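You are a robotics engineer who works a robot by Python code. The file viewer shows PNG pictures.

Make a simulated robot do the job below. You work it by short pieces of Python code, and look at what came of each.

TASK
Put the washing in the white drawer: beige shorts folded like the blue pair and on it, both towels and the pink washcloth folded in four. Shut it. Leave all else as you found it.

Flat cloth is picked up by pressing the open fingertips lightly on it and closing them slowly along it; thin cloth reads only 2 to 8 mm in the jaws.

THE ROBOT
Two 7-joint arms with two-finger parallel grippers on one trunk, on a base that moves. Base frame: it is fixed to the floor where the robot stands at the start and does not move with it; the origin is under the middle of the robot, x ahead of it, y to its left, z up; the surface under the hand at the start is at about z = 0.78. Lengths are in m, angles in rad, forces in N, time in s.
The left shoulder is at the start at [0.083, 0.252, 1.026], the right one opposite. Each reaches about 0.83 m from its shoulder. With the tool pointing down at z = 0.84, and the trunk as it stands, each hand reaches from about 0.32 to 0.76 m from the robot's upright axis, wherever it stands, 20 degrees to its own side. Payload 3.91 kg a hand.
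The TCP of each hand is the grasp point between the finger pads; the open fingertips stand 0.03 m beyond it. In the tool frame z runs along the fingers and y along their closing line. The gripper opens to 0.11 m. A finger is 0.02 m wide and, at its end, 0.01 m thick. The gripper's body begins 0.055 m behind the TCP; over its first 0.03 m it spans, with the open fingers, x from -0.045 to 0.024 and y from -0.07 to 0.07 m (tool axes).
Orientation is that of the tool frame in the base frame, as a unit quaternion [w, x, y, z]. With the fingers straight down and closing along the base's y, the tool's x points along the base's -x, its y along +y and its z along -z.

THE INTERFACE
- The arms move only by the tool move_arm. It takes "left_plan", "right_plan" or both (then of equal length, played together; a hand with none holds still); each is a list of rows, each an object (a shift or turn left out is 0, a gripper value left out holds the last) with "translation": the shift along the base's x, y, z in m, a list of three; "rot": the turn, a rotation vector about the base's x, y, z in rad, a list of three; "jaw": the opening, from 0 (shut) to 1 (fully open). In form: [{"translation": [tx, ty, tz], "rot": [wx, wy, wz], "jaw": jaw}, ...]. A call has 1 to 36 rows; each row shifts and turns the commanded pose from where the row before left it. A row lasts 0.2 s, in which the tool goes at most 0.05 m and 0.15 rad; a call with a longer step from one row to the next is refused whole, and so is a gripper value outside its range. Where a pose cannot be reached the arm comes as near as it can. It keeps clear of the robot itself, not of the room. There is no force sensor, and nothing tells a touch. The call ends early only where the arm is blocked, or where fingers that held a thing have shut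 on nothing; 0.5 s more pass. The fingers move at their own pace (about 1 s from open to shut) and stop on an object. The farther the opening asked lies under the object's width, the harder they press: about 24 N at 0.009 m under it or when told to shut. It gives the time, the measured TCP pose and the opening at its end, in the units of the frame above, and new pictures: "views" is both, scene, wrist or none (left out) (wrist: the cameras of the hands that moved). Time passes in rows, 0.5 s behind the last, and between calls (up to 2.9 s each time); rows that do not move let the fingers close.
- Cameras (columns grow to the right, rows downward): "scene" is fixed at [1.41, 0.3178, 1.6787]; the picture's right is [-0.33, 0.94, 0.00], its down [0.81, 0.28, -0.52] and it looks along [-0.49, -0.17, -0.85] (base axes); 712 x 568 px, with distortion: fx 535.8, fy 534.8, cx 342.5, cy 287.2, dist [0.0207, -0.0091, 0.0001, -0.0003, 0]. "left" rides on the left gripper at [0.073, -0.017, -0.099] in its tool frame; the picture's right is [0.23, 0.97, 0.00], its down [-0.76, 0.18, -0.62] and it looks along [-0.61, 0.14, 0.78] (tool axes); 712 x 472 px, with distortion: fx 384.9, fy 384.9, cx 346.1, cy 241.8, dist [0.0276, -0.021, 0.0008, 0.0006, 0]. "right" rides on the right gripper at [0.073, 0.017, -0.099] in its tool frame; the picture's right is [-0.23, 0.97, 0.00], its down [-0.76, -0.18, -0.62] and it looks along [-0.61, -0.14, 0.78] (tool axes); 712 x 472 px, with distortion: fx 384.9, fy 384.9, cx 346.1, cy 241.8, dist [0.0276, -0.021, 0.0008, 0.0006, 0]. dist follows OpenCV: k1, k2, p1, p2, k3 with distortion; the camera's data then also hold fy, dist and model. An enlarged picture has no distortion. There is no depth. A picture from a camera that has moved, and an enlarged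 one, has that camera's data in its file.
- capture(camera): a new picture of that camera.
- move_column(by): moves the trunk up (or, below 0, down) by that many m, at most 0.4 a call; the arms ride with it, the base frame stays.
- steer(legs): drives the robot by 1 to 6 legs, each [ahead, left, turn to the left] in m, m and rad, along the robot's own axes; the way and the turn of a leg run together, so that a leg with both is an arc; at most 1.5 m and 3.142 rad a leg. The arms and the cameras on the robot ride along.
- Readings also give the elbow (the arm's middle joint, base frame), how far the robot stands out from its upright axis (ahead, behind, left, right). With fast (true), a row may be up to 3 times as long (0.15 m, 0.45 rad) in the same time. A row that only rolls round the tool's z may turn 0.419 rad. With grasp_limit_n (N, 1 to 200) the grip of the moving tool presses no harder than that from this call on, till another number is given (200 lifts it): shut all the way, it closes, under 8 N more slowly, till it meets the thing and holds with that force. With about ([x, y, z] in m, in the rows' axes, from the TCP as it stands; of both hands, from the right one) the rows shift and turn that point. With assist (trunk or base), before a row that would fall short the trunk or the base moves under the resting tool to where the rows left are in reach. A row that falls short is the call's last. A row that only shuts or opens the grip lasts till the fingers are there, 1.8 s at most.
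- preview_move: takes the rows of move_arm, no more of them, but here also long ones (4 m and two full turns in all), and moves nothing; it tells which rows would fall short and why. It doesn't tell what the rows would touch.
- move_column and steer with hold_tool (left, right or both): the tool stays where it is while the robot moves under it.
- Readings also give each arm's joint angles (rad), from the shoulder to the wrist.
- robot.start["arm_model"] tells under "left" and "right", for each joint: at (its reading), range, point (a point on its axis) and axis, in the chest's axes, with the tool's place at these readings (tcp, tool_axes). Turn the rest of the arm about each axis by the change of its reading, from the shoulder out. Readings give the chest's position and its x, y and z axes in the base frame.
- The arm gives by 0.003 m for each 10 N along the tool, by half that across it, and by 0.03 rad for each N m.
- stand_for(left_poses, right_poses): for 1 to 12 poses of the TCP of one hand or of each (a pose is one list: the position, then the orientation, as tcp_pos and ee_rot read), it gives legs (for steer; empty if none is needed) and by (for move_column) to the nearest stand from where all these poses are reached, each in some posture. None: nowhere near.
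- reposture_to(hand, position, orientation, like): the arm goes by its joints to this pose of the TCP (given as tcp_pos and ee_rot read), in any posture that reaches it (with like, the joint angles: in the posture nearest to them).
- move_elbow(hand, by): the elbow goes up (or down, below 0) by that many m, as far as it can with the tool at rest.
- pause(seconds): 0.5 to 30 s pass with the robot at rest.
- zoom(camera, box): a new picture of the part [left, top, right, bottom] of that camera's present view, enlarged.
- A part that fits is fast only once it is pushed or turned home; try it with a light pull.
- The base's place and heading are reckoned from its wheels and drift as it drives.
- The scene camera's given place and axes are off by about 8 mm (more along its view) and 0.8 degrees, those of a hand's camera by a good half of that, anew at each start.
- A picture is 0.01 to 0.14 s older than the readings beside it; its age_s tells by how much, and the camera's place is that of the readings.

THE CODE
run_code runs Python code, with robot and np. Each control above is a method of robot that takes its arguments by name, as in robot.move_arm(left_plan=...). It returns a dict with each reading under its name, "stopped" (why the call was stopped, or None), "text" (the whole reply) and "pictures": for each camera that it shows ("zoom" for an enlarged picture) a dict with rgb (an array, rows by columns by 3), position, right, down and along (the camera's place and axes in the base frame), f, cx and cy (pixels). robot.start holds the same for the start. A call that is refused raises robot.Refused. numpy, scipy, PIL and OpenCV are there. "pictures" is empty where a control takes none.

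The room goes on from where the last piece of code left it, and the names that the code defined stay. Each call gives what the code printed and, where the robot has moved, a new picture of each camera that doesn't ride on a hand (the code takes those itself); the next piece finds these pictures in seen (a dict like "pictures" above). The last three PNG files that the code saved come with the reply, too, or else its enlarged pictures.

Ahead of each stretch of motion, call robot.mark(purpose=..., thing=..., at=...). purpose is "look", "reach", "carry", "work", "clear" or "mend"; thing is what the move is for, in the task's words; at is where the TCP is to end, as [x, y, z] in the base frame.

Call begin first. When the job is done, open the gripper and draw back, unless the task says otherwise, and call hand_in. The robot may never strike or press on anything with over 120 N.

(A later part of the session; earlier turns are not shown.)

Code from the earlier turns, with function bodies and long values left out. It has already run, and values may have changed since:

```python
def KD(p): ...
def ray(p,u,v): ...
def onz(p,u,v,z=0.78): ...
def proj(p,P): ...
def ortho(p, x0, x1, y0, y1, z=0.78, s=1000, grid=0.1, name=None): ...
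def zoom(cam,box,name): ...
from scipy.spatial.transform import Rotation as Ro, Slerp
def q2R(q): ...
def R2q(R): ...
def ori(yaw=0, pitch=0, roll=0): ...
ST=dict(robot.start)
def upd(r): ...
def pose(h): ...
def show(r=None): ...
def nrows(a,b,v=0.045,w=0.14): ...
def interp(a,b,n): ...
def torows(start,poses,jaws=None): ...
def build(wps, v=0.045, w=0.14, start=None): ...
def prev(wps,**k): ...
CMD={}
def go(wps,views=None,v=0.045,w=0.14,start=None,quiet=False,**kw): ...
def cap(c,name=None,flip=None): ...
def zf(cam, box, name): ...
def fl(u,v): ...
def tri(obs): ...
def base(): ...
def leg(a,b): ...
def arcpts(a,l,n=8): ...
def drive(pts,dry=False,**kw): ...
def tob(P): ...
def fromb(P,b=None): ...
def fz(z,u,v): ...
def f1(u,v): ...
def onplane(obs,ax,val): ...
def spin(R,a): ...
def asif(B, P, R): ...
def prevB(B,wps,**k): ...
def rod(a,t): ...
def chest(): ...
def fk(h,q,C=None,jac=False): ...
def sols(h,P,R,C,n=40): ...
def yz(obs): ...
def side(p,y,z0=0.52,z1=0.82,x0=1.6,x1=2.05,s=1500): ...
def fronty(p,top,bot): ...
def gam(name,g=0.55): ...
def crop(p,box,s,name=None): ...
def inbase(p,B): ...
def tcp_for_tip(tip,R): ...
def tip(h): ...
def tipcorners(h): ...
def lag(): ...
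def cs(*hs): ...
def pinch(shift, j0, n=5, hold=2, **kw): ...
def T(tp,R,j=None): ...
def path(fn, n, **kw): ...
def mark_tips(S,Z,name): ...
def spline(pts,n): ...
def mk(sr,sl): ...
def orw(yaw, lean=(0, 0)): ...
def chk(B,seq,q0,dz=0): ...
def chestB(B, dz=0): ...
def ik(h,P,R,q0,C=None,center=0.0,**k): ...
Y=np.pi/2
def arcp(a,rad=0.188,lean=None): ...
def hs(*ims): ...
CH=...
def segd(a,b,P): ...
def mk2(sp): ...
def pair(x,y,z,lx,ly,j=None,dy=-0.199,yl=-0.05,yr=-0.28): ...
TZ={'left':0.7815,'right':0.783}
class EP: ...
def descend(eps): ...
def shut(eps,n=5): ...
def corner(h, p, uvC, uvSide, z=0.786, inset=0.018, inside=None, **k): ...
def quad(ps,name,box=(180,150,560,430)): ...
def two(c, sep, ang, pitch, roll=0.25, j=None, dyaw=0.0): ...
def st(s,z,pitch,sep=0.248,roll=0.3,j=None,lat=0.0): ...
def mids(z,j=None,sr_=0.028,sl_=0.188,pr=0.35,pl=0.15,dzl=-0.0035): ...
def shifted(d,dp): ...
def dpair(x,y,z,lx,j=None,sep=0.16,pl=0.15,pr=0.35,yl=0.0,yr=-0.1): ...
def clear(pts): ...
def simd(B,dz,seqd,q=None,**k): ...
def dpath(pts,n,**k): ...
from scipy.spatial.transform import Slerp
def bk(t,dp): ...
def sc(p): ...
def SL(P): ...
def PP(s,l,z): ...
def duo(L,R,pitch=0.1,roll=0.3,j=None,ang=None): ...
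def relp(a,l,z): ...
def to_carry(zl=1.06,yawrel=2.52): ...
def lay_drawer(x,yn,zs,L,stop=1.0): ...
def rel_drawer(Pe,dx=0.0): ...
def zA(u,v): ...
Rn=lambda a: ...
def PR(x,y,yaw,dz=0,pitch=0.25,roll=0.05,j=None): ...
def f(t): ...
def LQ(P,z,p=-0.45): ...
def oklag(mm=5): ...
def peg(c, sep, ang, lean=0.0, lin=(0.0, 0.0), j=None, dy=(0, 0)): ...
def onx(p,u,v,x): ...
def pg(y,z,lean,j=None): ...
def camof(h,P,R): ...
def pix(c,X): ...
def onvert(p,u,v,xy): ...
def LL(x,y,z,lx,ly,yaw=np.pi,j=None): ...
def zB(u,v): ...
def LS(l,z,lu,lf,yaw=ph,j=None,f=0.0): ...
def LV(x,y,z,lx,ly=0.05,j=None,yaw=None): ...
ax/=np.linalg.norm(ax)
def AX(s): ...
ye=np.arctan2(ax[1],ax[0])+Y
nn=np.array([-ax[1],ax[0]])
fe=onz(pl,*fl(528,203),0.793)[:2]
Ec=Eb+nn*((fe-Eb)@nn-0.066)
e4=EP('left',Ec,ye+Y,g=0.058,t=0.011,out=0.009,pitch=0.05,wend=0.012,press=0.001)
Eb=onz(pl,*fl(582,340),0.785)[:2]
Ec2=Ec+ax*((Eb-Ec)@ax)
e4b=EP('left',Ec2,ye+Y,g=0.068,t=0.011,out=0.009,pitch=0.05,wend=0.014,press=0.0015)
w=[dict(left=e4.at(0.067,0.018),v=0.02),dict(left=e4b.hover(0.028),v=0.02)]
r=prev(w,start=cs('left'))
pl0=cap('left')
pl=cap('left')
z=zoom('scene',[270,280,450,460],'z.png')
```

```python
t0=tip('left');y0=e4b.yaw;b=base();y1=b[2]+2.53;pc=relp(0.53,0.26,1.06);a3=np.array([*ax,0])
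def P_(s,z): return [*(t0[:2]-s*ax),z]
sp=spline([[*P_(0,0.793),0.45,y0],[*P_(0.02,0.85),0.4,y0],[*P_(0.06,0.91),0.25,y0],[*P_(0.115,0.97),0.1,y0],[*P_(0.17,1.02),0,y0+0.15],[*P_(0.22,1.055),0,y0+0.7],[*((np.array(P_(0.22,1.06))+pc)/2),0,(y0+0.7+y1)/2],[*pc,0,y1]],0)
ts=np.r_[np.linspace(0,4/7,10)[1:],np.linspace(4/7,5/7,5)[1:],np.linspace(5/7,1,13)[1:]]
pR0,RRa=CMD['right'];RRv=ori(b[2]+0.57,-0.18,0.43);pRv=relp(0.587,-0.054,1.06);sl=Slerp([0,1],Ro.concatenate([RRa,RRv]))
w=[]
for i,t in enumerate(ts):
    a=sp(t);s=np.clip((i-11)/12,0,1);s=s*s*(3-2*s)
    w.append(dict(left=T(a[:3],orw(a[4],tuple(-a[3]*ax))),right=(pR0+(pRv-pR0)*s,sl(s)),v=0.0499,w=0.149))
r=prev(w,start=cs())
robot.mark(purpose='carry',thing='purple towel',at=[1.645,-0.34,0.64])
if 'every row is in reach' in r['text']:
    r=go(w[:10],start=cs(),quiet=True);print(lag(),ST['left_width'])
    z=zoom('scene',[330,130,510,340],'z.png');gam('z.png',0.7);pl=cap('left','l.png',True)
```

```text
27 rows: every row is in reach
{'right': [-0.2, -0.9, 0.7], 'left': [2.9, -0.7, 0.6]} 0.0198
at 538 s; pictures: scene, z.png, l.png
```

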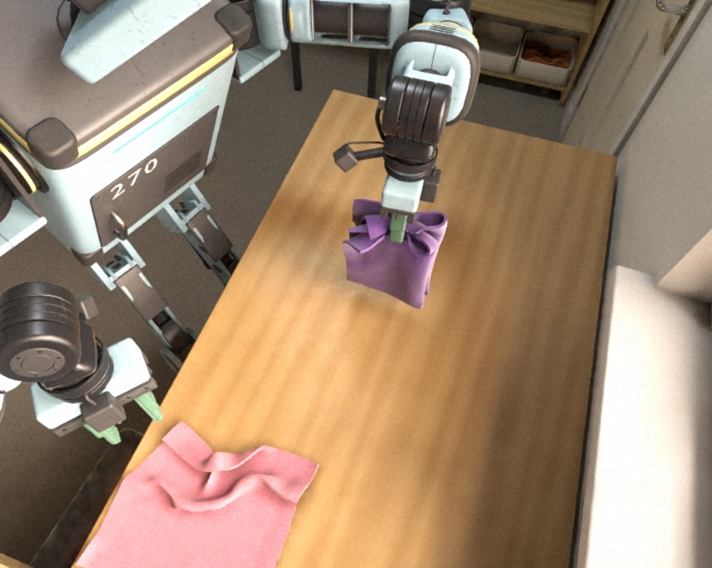

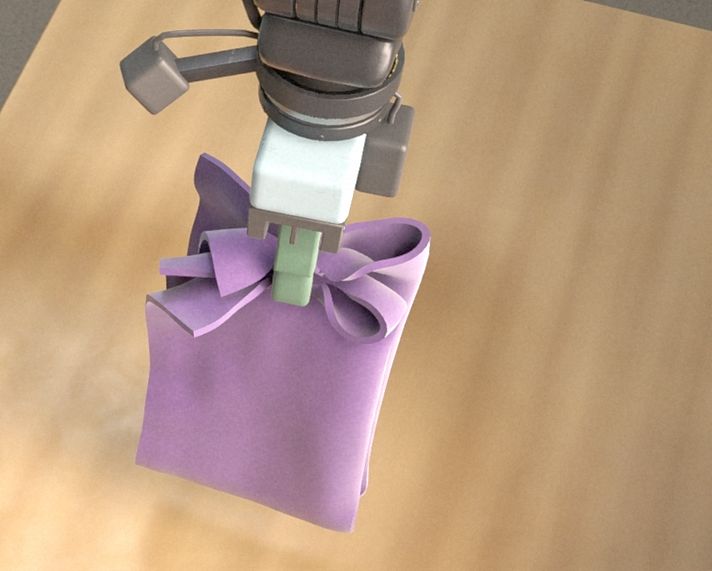

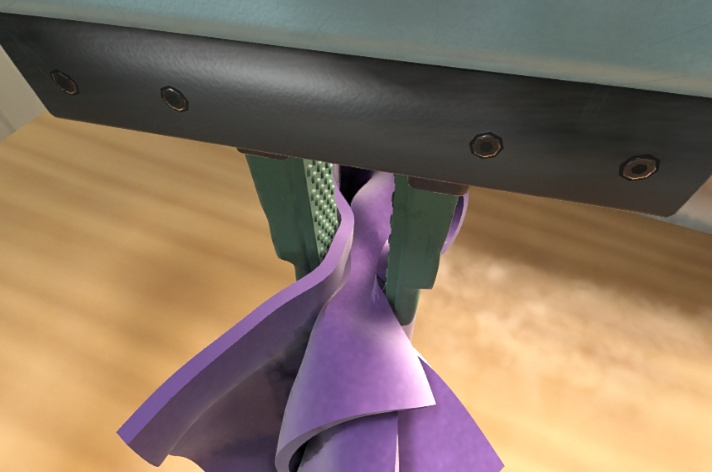

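```python
r=go(w[10:],start=cs(),quiet=True);print(lag(),ST['left_width'])
if oklag():
    drive([[0.87,-0.55,0.95],[1.03,-0.735,0.8],[1.36,-0.755,0.62]])
    CMD['left']=pose('left');CMD['right']=pose('right')
pl=cap('left','l.png',True);pr=cap('right','r.png',True)
```

```text
{'right': [-0.6, -1.0, 0.0], 'left': [1.8, -1.2, 0.2]} 0.0192
left [ 1.6355 -0.2442  1.0901] z [-0.    0.08 -1.  ] y [ 0.   -1.   -0.08] w 0.0192 elbow [1.34, -0.2031, 1.21] q [2.204, 0.768, -1.482, 1.648, -1.487, 1.806, 0.276]
right [ 1.8605 -0.4661  1.0598] z [-0.45  0.01 -0.89] y [-0.81  0.41  0.41] w 0.0442 elbow [1.8189, -0.7429, 1.1731] q [2.035, 0.098, -1.3, 0.737, -1.292, 1.894, -2.925]
t 551.9 base [1.3503, -0.7597, 0.615] out [0.72, 0.28, 0.53, 0.33] chest [1.3841, -0.7372, 1.164] [-0.418, 0.097]
at 553 s; pictures: scene, l.png, r.png
```

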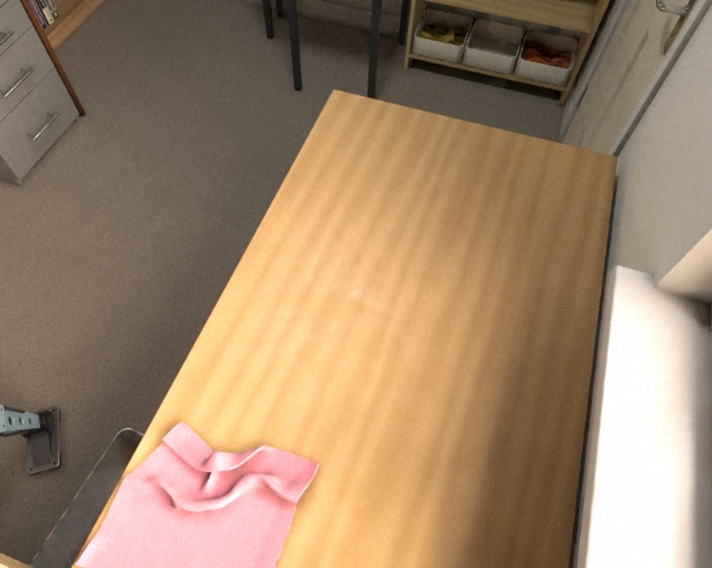

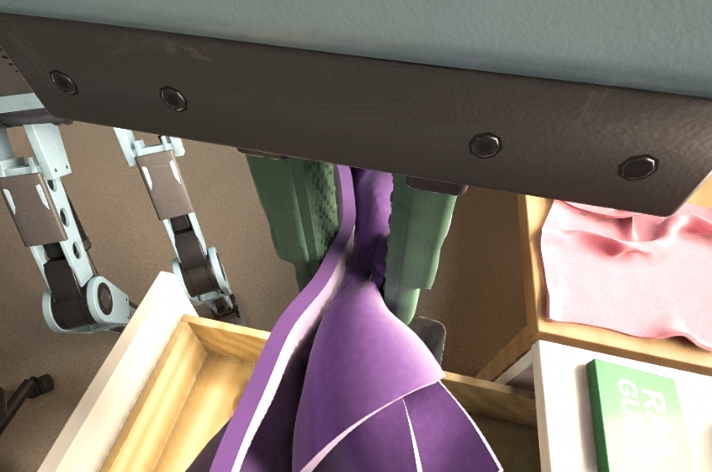

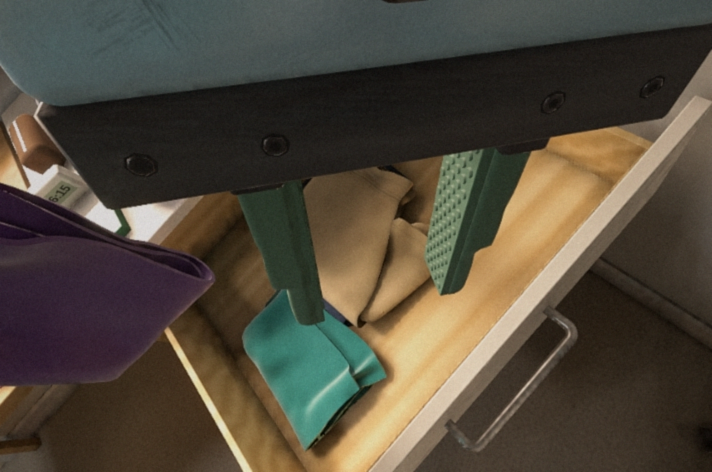

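```python
G={}
for n_,uv,z_ in [('3rd corner',(386,376),0.578),('fold free end',(306,450),0.582),('fold nose',(245,335),0.59),('top corner',(360,387),0.59)]:
    G[n_]=onz(pr,*fl(*uv),z_);print(n_,G[n_].round(3))
print('L',onz(pl,*fl(184,314),0.72).round(3),onz(pl,*fl(535,341),0.777).round(3))
def lay_drawer2(x,yn,zs,L):
    t0=tip('left')
    pts=[[t0[0],t0[1],t0[2],0.08],[x,yn-0.04,zs+L+0.13,0.12],[x,yn-0.005,zs+L+0.045,0.2],[x,yn-0.008,zs+L+0.003,0.25],[x,yn-0.25*L,zs+0.77*L,0.3],[x,yn-0.54*L,zs+0.48*L,0.35],[x,yn-0.8*L,zs+0.24*L,0.4],[x,yn-0.98*L,zs+0.022,0.42]]
    sp=spline(pts,0)
    ts=np.r_[np.linspace(0,2/7,7)[1:],np.linspace(2/7,1,14)[1:]]
    return [dict(left=T(sp(t)[:3],orw(np.pi,(0,sp(t)[3]))),v=0.0499,w=0.149) for t in ts]
xg=(G['3rd corner'][0]+G['fold free end'][0])/2-0.008;yn=G['fold free end'][1]+0.245;print(xg,yn)
w=lay_drawer2(xg,yn,0.587,0.185)
r=prev(w,start=cs('left'))
if 'every row is in reach' in r['text']:
    go(w[:8],start=cs('left'),quiet=True)
pl=cap('left','l.png',True);pr=cap('right','r.png',True);print(tip('left'),ST['left_width'])
```

```text
3rd corner [ 1.726 -0.393  0.578]
fold free end [ 1.563 -0.387  0.582]
fold nose [ 1.577 -0.174  0.59 ]
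top corner [ 1.688 -0.38   0.59 ]
L [ 1.547 -0.472  0.72 ] [ 1.493 -0.053  0.777]
1.6363027702708148 -0.14236975446197137
21 rows: every row is in reach
[ 1.63573338 -0.14922739  0.78382161] 0.0192
at 557 s; pictures: scene, l.png, r.png
```

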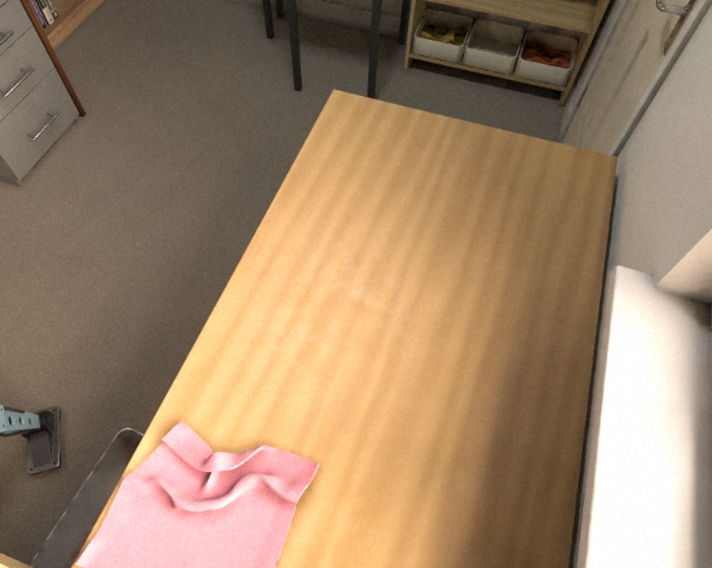

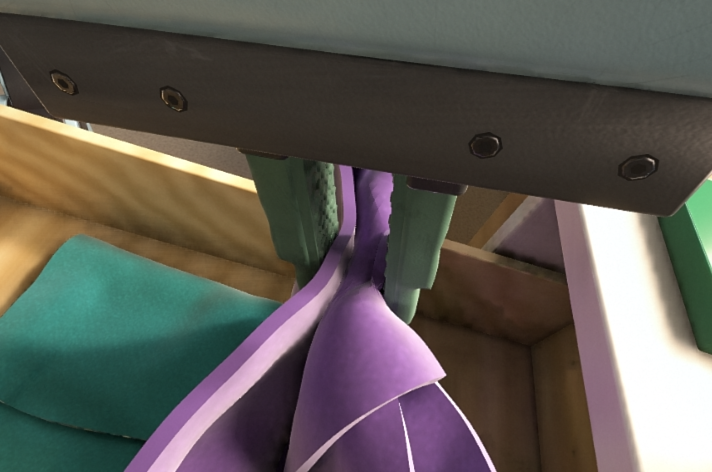

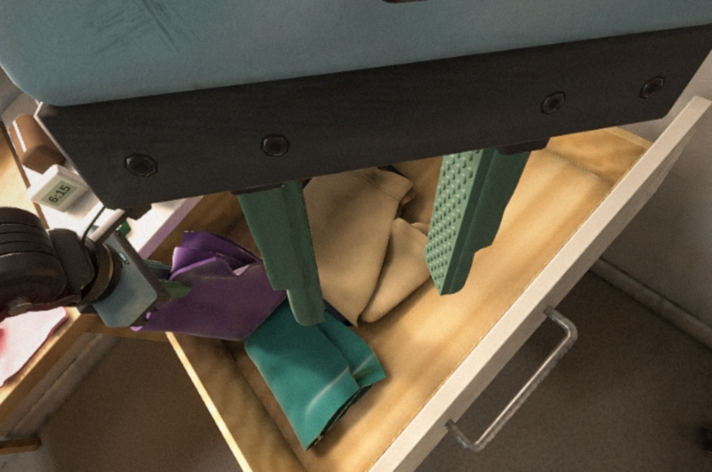

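```python
go(w[8:],start=cs('left'),quiet=True)
pl=cap('left','l.png',True);pr=cap('right','r.png',True);print(tip('left'),ST['left_width'],lag());zf('right',[190,270,430,472],'z.png');gam('z.png',0.6)
```

```text
[ 1.63614135 -0.3234844   0.60874451] 0.0196 {'right': [0.1, -0.1, 0.3], 'left': [-0.1, 0.1, -0.3]}
at 562 s; pictures: scene, l.png, r.png, z.png
```

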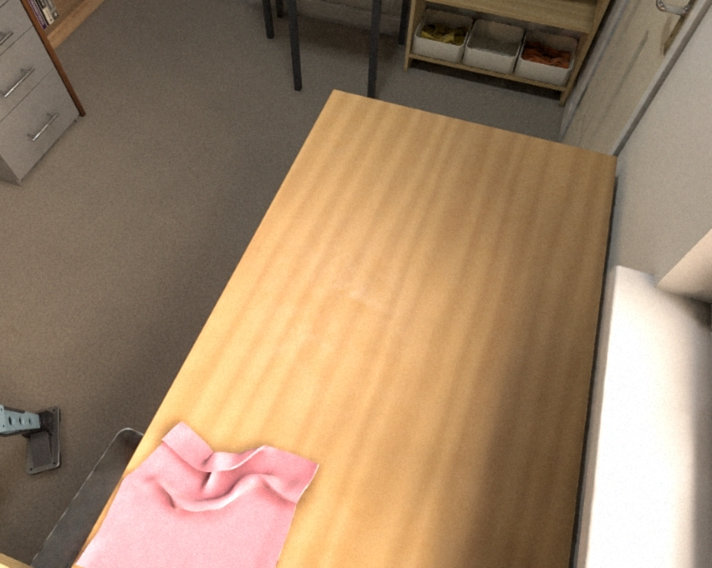

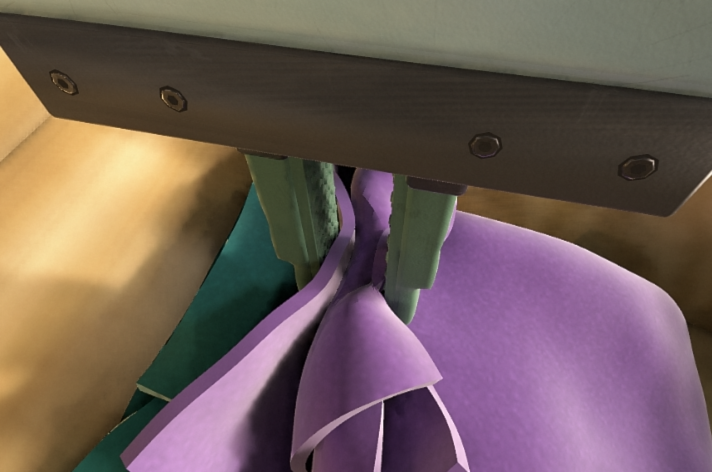

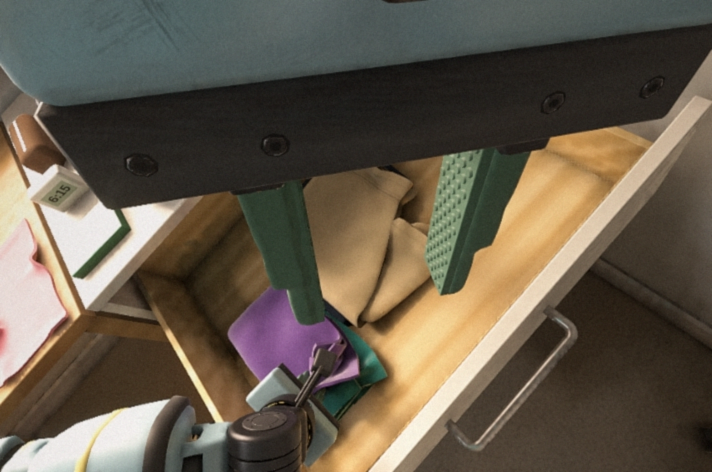

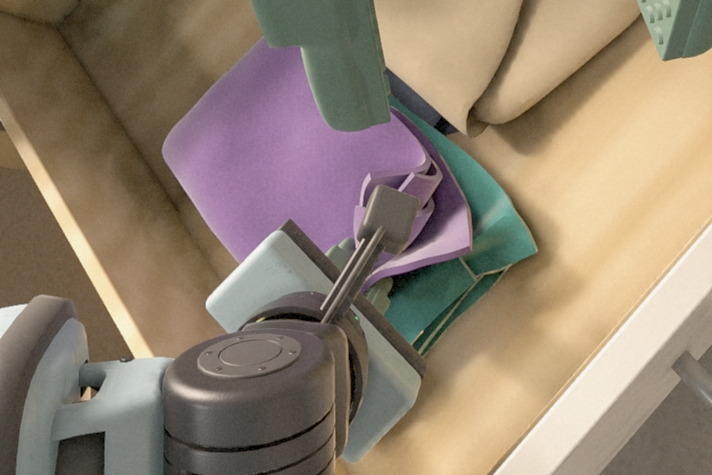

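```python
xg=1.637;Rn=lambda a:orw(np.pi,(0,a))
w=[dict(left=T([xg,-0.326,0.6075],Rn(0.33),0.27)),dict(left=T([xg,-0.331,0.6075],Rn(0.22),0.32)),dict(left=T([xg+0.003,-0.345,0.609],Rn(0.12))),dict(left=T([xg+0.006,-0.361,0.610],Rn(0.04))),dict(left=T([xg+0.009,-0.377,0.611],Rn(-0.04))),dict(left=T([xg+0.012,-0.393,0.612],Rn(-0.1))),dict(left=T([xg+0.012,-0.398,0.63],Rn(-0.12))),
   dict(left=T([xg+0.015,-0.385,0.68],Rn(-0.08),0.5)),dict(left=T([xg+0.035,-0.33,0.76],Rn(0.0))),dict(left=T([xg+0.05,-0.28,0.83],Rn(0.03)))]
r=prev(w,start=cs('left'))
robot.mark(purpose='clear',thing='purple towel',at=list(map(float,w[-1]['left'][0])))
if 'every row is in reach' in r['text']:
    go(w,start=cs('left'),quiet=True)
pl=cap('left','l.png',True);pr=cap('right','r.png',True);print(tip('left'),ST['left_width'],lag());zf('right',[190,270,430,472],'z.png');gam('z.png',0.6)
```

```text
14 rows: every row is in reach
[ 1.68635729 -0.28020003  0.83031356] 0.0544 {'right': [-0.1, 0.1, 0.0], 'left': [-0.7, -0.2, 0.3]}
at 569 s; pictures: scene, l.png, r.png, z.png
```

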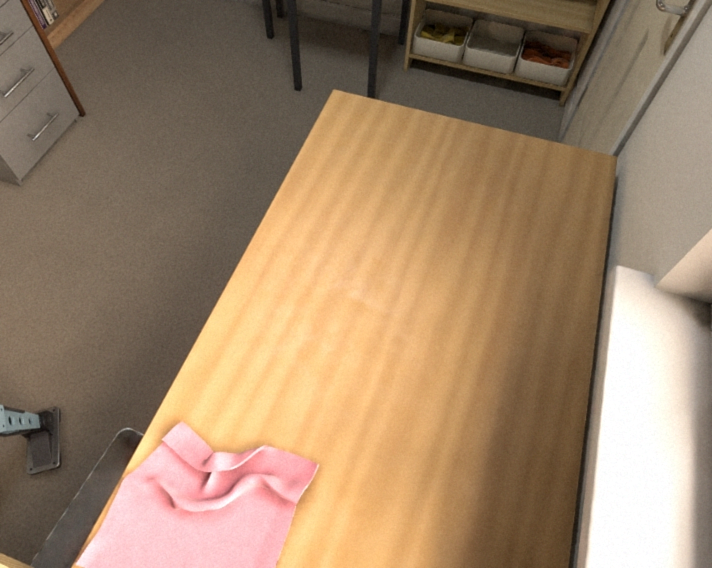

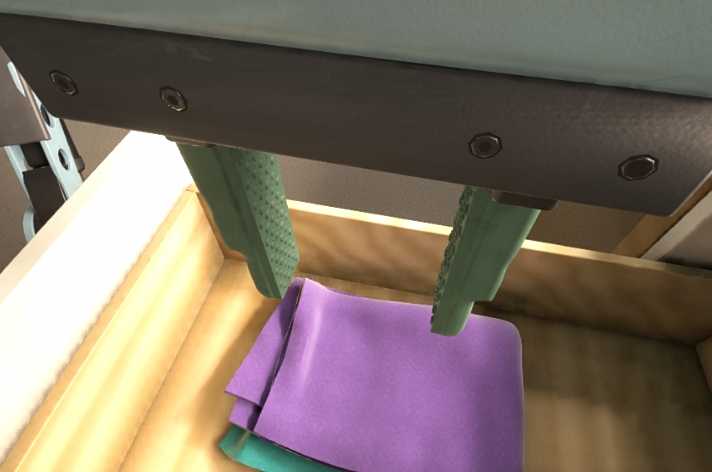

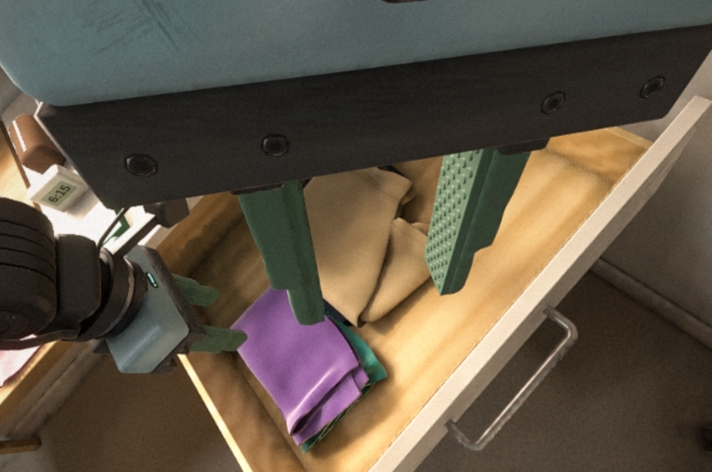

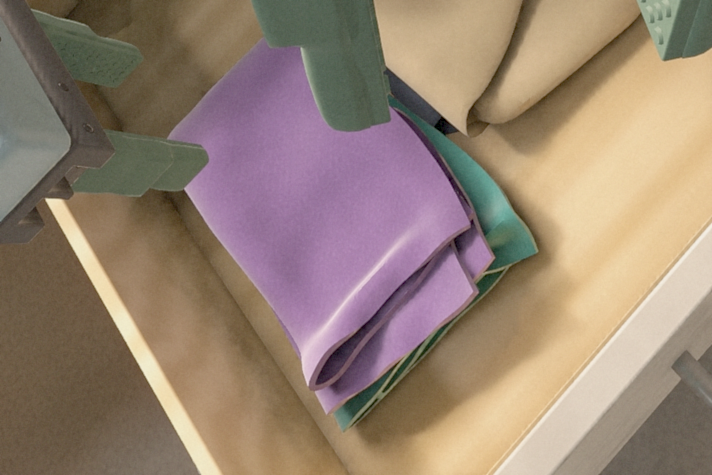

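```python
z=zoom('scene',[110,405,340,568],'z.png')
z2=zoom('scene',[140,410,240,500],'z2.png');z3=zoom('scene',[230,430,330,520],'z3.png')
```

```text
at 569 s; pictures: z.png, z2.png, z3.png
```

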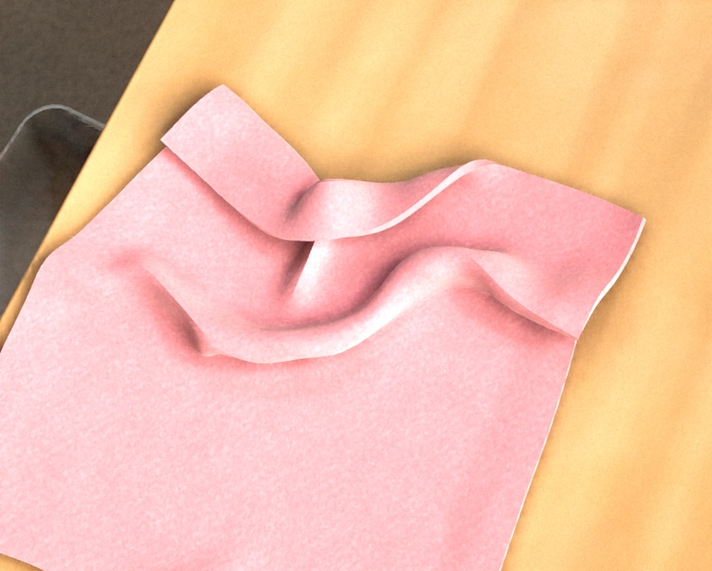

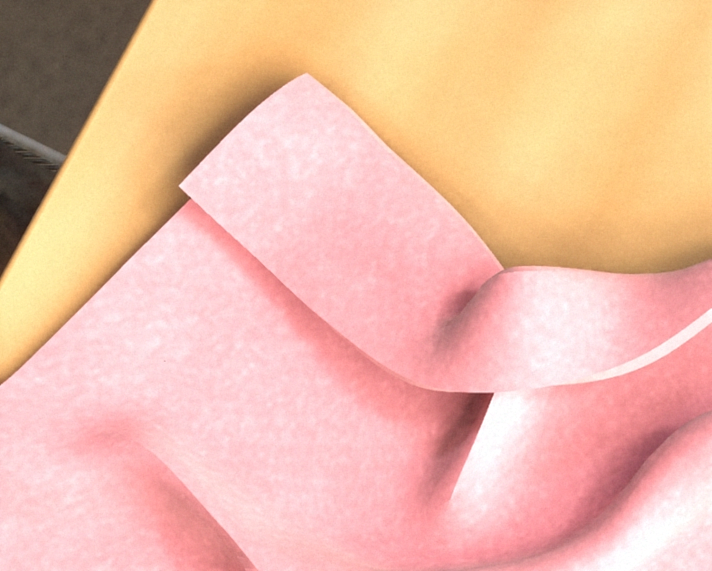

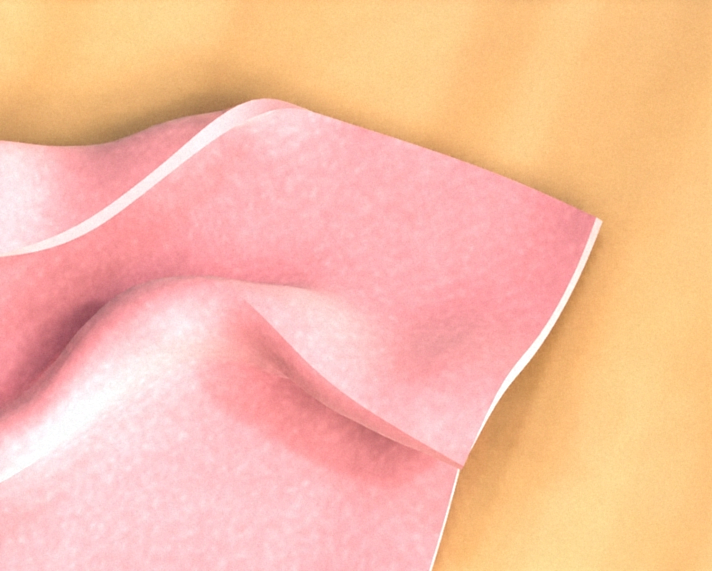

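```python
b=base()
w=[dict(left=T(relp(0.52,0.2,0.95),ori(np.pi,-0.05),0.25),right=T(relp(0.53,-0.14,1.06),ori(b[2]+0.0,0.1,0.1),0.38))]
r=prev(w,start=cs())
q_,e_,pts_=ik('right',*w[0]['right'][:2],np.array(ST['right_joint angles']),chestB(b,0.115));print(pts_[3],min(segd(pts_[1],pts_[3],CH),segd(pts_[3],pts_[5],CH)))
if 'every row is in reach' in r['text']:
    go(w,start=cs(),quiet=True)
    robot.mark(purpose='reach',thing='pink washcloth',at=[1.44,-0.03,0.82])
    drive([[0.97,-0.72,0.9],[0.85,-0.47,1.03],[0.86,-0.27,1.02]])
    CMD['left']=pose('left');CMD['right']=pose('right')
pl=cap('left','l.png',True);pr=cap('right','r.png',True)
```

```text
5 rows: every row is in reach
[ 1.87736393 -0.88699959  1.16884194] 0.20975420263434633
left [0.9549 0.2714 0.9801] z [ 0.04  0.02 -1.  ] y [ 0.41 -0.91  0.  ] w 0.0276 elbow [0.641, 0.2329, 1.147] q [1.965, 0.733, -1.473, 1.759, -1.607, 1.599, 0.41]
right [1.2549 0.1041 1.0902] z [-0.03  0.14 -0.99] y [-0.86  0.5   0.1 ] w 0.0412 elbow [1.3982, -0.1851, 1.191] q [2.103, 0.588, -1.337, 1.674, -1.506, 1.71, -2.046]
t 577.7 base [0.8612, -0.2768, 1.04] out [0.61, 0.28, 0.52, 0.49] chest [0.8855, -0.2422, 1.1639] [-0.417, 0.097]
at 578 s; pictures: scene, l.png, r.png
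```

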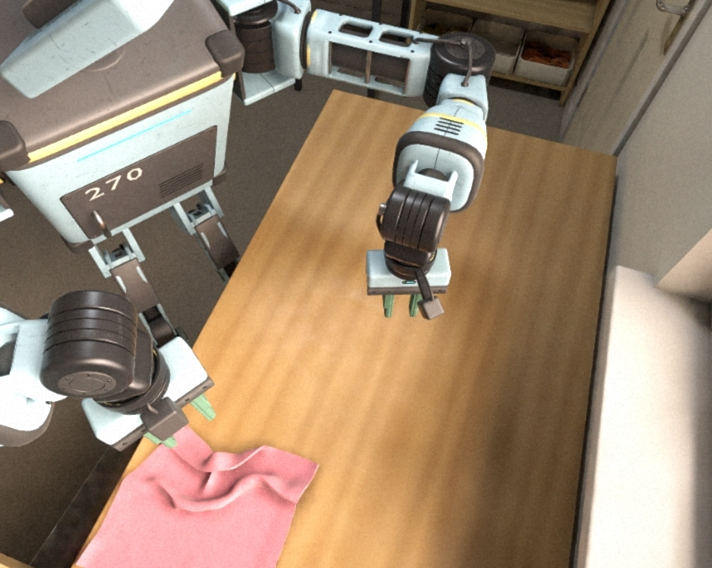

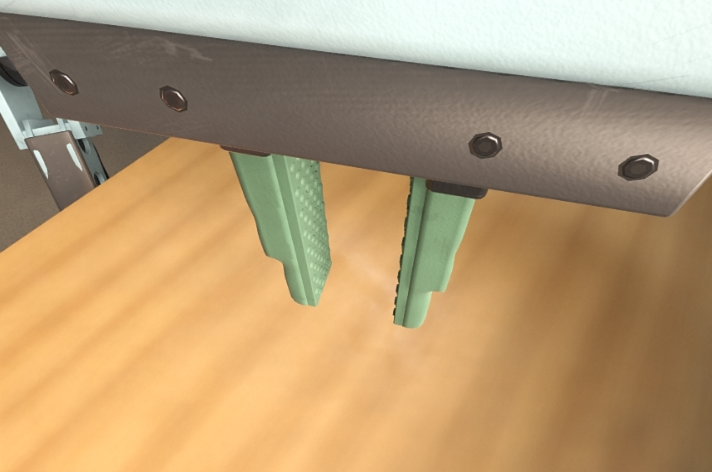

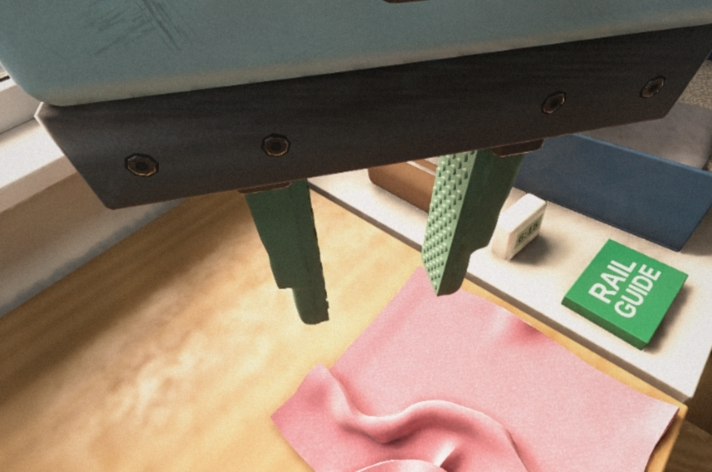

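```python
Bc=onz(pr,*fl(271,416),0.788);Dc=onz(pr,*fl(679,407),0.786);Cc=onz(pr,*fl(418,264),0.786);print(Bc,Dc,Cc,onz(pr,*fl(686,403),0.783))
off=np.array([*(Bc-onz(z3,601,219,0.788))[:2],0]);print(off)
Af=onz(sc(z2),180,187,0.792);An=onz(sc(z2),307,74,0.795);Ae=onz(sc(z2),400,380,0.792);Am=onz(sc(z2),0,383,0.785);print(Af,An,Ae,Am)
eR=EP('right',Dc[:2]+[-0.02,0],Y,g=0.034,pitch=0.15,yaw0=0)
w=[dict(right=eR.hover(0.06),left=T([*(Af[:2]+[-0.01,0.025]),0.86],ori(np.pi-0.2,-0.3),0.25))]
r=prev(w,start=cs())
if 'every row is in reach' in r['text']:
    go(w,start=cs())
pl=cap('left','l.png',True);pr=cap('right','r.png',True)
```

```text
[1.18974848 0.2252242  0.788     ] [ 1.46237193 -0.03819431  0.786     ] [1.42922665 0.24359259 0.786     ] [ 1.47207885 -0.04171028  0.783     ]
[-0.03751682  0.01250986  0.        ]
[ 1.23810232 -0.03149502  0.792     ] [ 1.20108284 -0.01345212  0.795     ] [1.26276817 0.04512254 0.792     ] [ 1.29635906 -0.0528289   0.785     ]
9 rows: every row is in reach
left [ 1.219  -0.0035  0.8877] z [ 0.29 -0.06 -0.96] y [-0.2  -0.98  0.  ] w 0.0276 elbow [0.8897, 0.148, 1.0777] q [1.775, -0.086, -1.585, 1.517, -1.911, 1.288, 0.387]
right [ 1.4374 -0.0263  0.8735] z [ 0.15  0.07 -0.99] y [0.   1.   0.07] w 0.0412 elbow [1.4431, -0.343, 1.109] q [1.749, 1.079, -1.518, 1.81, -1.897, 1.395, -1.33]
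t 580.1 base [0.8612, -0.2765, 1.04] out [0.56, 0.28, 0.31, 0.6] chest [0.8851, -0.2412, 1.1629] [-0.417, 0.097]
at 580 s; pictures: scene, l.png, r.png
```

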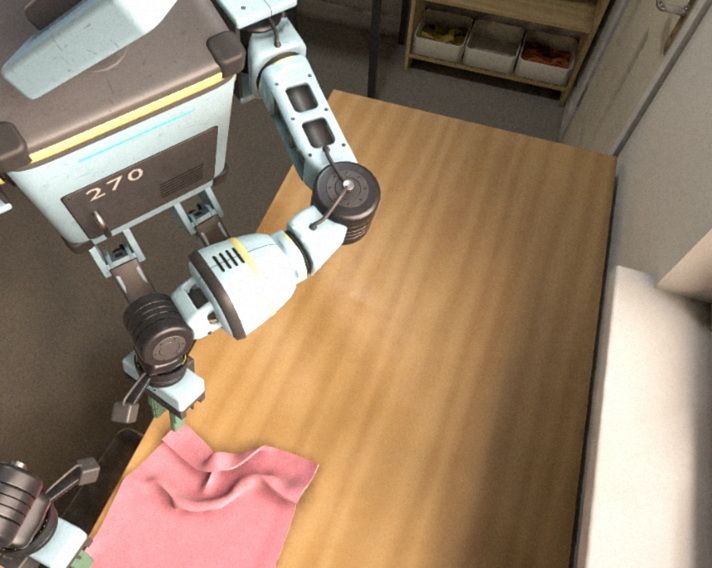

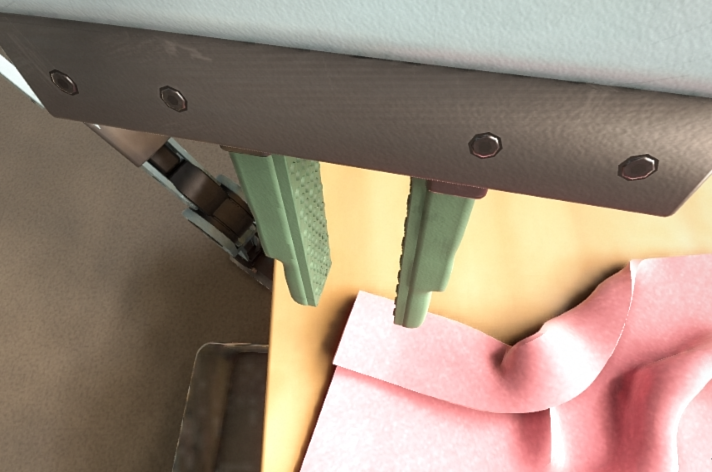

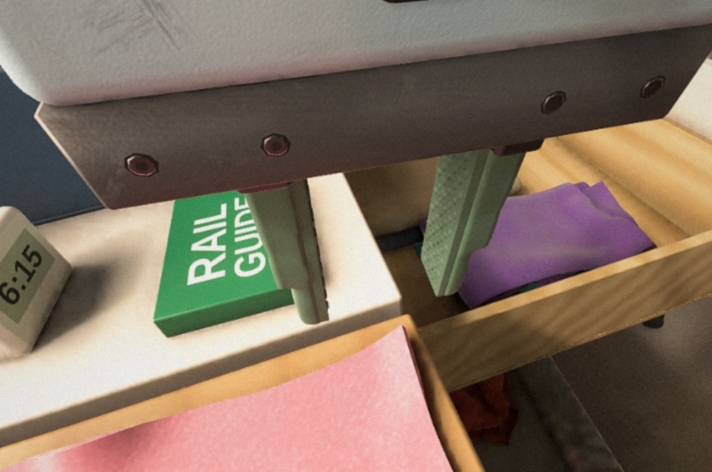

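```python
print(onz(pr,*fl(423,345),0.783),onz(pr,*fl(409,345),0.786))
eR=corner('right',pr,(403,325),(445,470),inset=0.02,inside=[0,1],g=0.034,pitch=0.15,yaw0=0,out=0.002,t=0.0025)
robot.mark(purpose='reach',thing='pink washcloth',at=list(map(float,eR.down()[0])))
go([dict(right=eR.hover(0.03))],start=cs('right'),quiet=True)
descend([eR]);print(lag())
pr0=cap('right');quad([pr0,pr0],'q.png')
for n_,uv,z_ in [('flap corner',(334,363),0.792),('nose',(359,291),0.795),('flap edge',(400,385),0.792),('flap edge2',(470,410),0.795),('main edge',(300,470),0.785)]: print(n_,onz(pl,*fl(*uv),z_).round(3))
```

```text
[ 1.44395983 -0.04911612  0.783     ] [ 1.44430714 -0.0419628   0.786     ]
right corner [ 1.456  -0.0425] edge dir 177
{'right': [-0.1, 1.1, 1.8], 'left': [-0.1, 0.1, -0.5]}
flap corner [ 1.253 -0.026  0.792]
nose [ 1.215 -0.013  0.795]
flap edge [1.263 0.009 0.792]
flap edge2 [1.273 0.042 0.795]
main edge [ 1.302 -0.041  0.785]
at 582 s; pictures: scene, q.png
```

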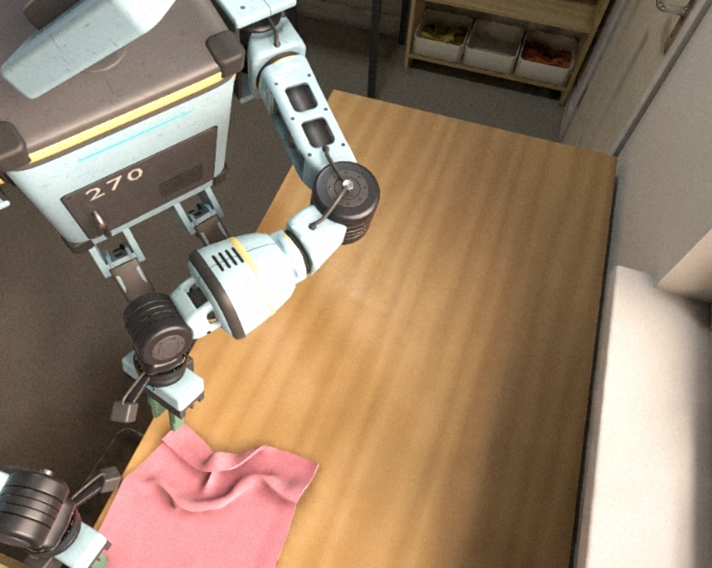

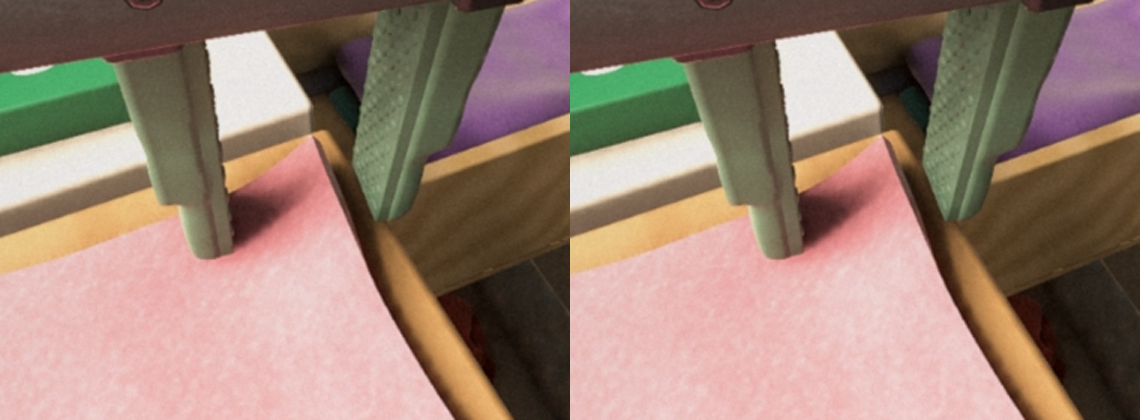

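```python
eR.t=0.0008;eR.tz=TZ['right']+0.0017
go([dict(right=eR.down())],start=cs('right'),quiet=True)
shut([eR],5)
pr=cap('right');quad([pr0,pr],'q.png')
```

```text
{'right': 0.006} {'right': [-0.4, 0.9, 2.1], 'left': [-0.1, 0.1, -0.6]}
at 584 s; pictures: scene, q.png
```

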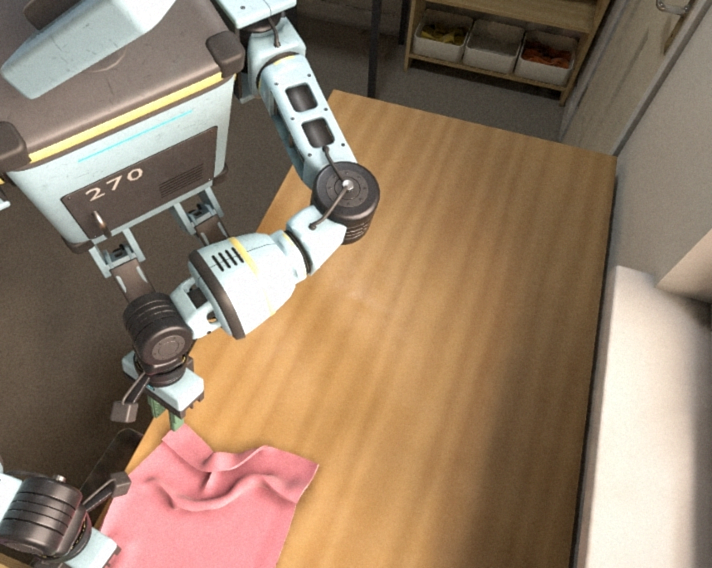

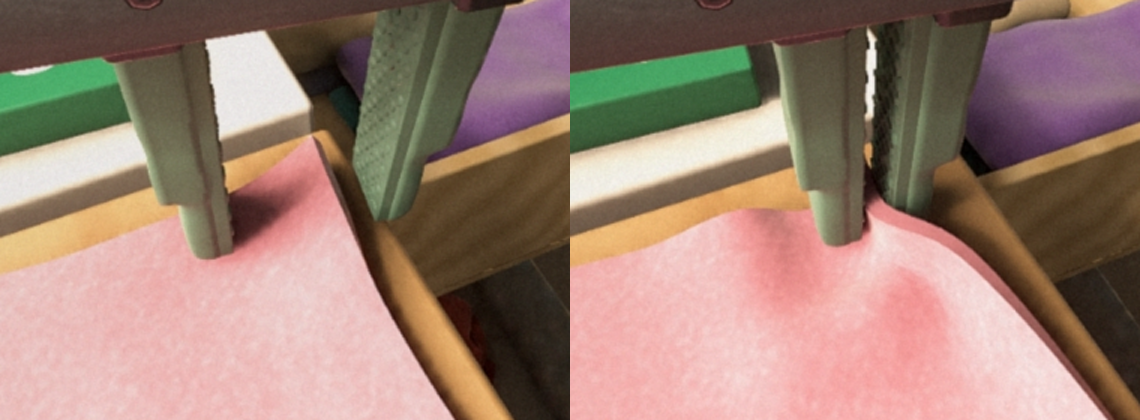

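```python
tR=tip('right');print(tR)
go([dict(right=T(tR+[-0.002,0.006,0.016],CMD['right'][1]))],start=cs('right'),quiet=True);print(ST['right_width'])
pr=cap('right');zf('right',[290,220,470,370],'z.png');pl=cap('left','l.png',True)
```

```text
[ 1.43716635 -0.01119074  0.78745805]
0.0028
at 585 s; pictures: scene, z.png, l.png
```

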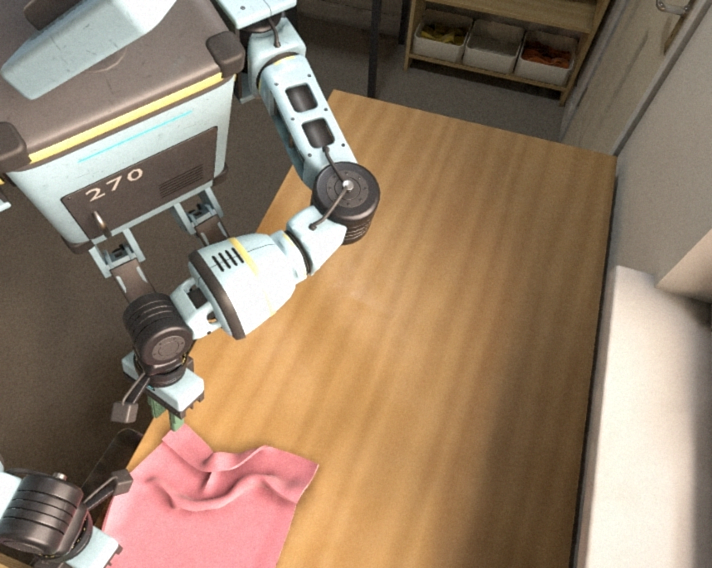

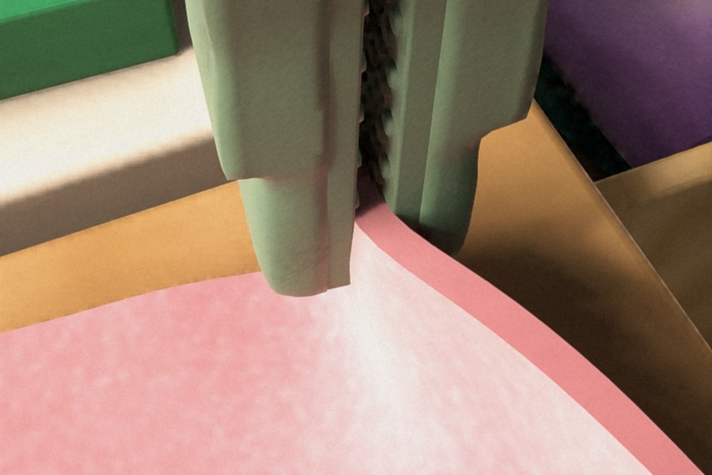

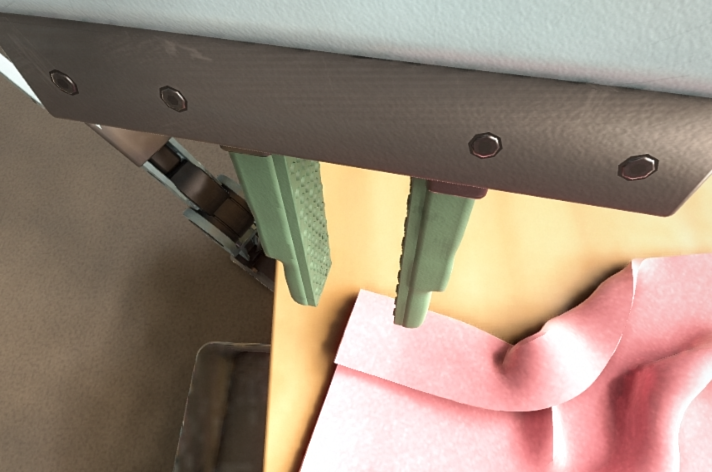

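```python
dd=np.array([-0.95,0.31]);Ps=np.array([1.259,-0.003]);yw=np.arctan2(dd[1],dd[0])
def LF(s,z,p,j=None): return dict(left=T([*(Ps+s*dd),z+0.01*abs(np.sin(p))],ori(yw,p),j))
zt=TZ['left']+0.0042
w=[dict(LF(-0.02,0.82,-0.25)),dict(LF(-0.02,zt,-0.22),v=0.014),dict(LF(0.04,zt,-0.1),v=0.018),dict(LF(0.085,zt-0.001,-0.05),v=0.018),dict(LF(0.125,zt,-0.03),v=0.018),LF(0.125,0.82,-0.05,0.38),LF(0.085,0.845,-0.1)]
r=prev(w,start=cs('left'))
robot.mark(purpose='work',thing='pink washcloth',at=list(map(float,w[4]['left'][0])))
if 'every row is in reach' in r['text']:
    go(w,start=cs('left'),quiet=True);print(lag(),ST['right_width'])
pl=cap('left','l.png',True);z=zoom('scene',[100,370,340,568],'z.png')
```

```text
18 rows: every row is in reach
{'right': [-0.5, 0.7, 0.2], 'left': [-0.1, 0.5, -0.6]} 0.0028
at 589 s; pictures: scene, l.png, z.png
```

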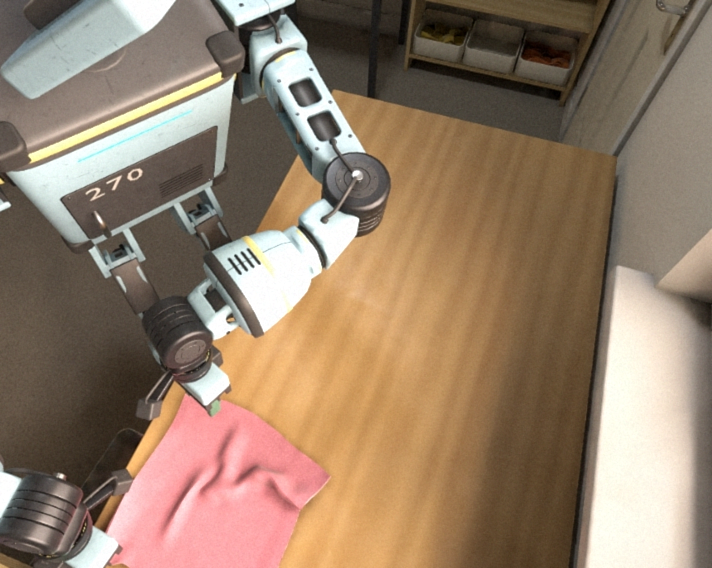

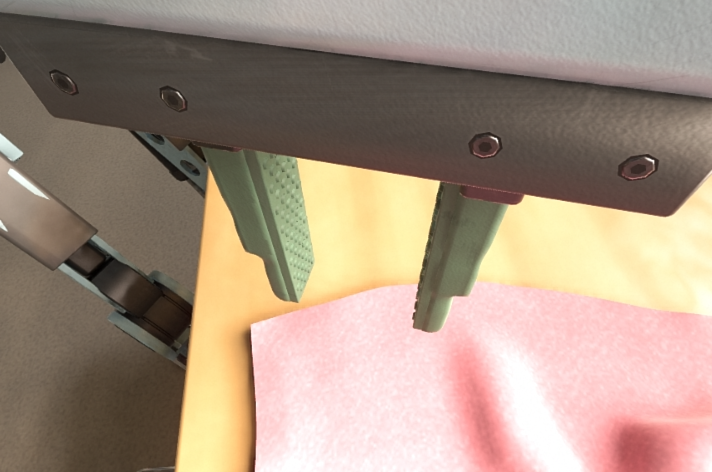

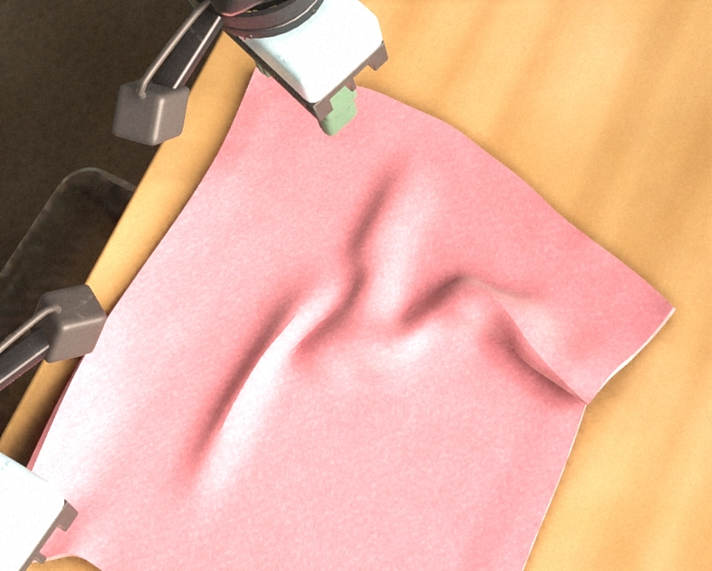

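```python
eL=corner('left',pl,(251,324),(256,470),inset=0.02,inside=[0,1],g=0.033,pitch=-0.15,yaw0=np.pi)
robot.mark(purpose='reach',thing='pink washcloth',at=list(map(float,eL.down()[0])))
w=[dict(left=eL.hover(0.03)),dict(left=eL.at(eL.w0,0.012),v=0.022),dict(left=eL.down(),v=0.0061)]
r=prev(w,start=cs('left'))
if 'every row is in reach' in r['text']:
    go(w,start=cs('left'),quiet=True);print(lag())
    if oklag(): shut([eL],5)
pl=cap('left');quad([pl,pl],'q.png');print(tip('left'),tip('right'))
```

```text
left corner [ 1.1669 -0.0359] edge dir 6
7 rows: every row is in reach
{'right': [-0.7, 0.6, 0.7], 'left': [-0.2, 0.4, 2.2]}
{'left': 0.0068} {'right': [-0.3, 0.4, 0.2], 'left': [0.3, -1.4, 1.4]}
[ 1.18402712 -0.00691812  0.78529623] [ 1.43486479 -0.0049505   0.80365644]
at 592 s; pictures: scene, q.png
```

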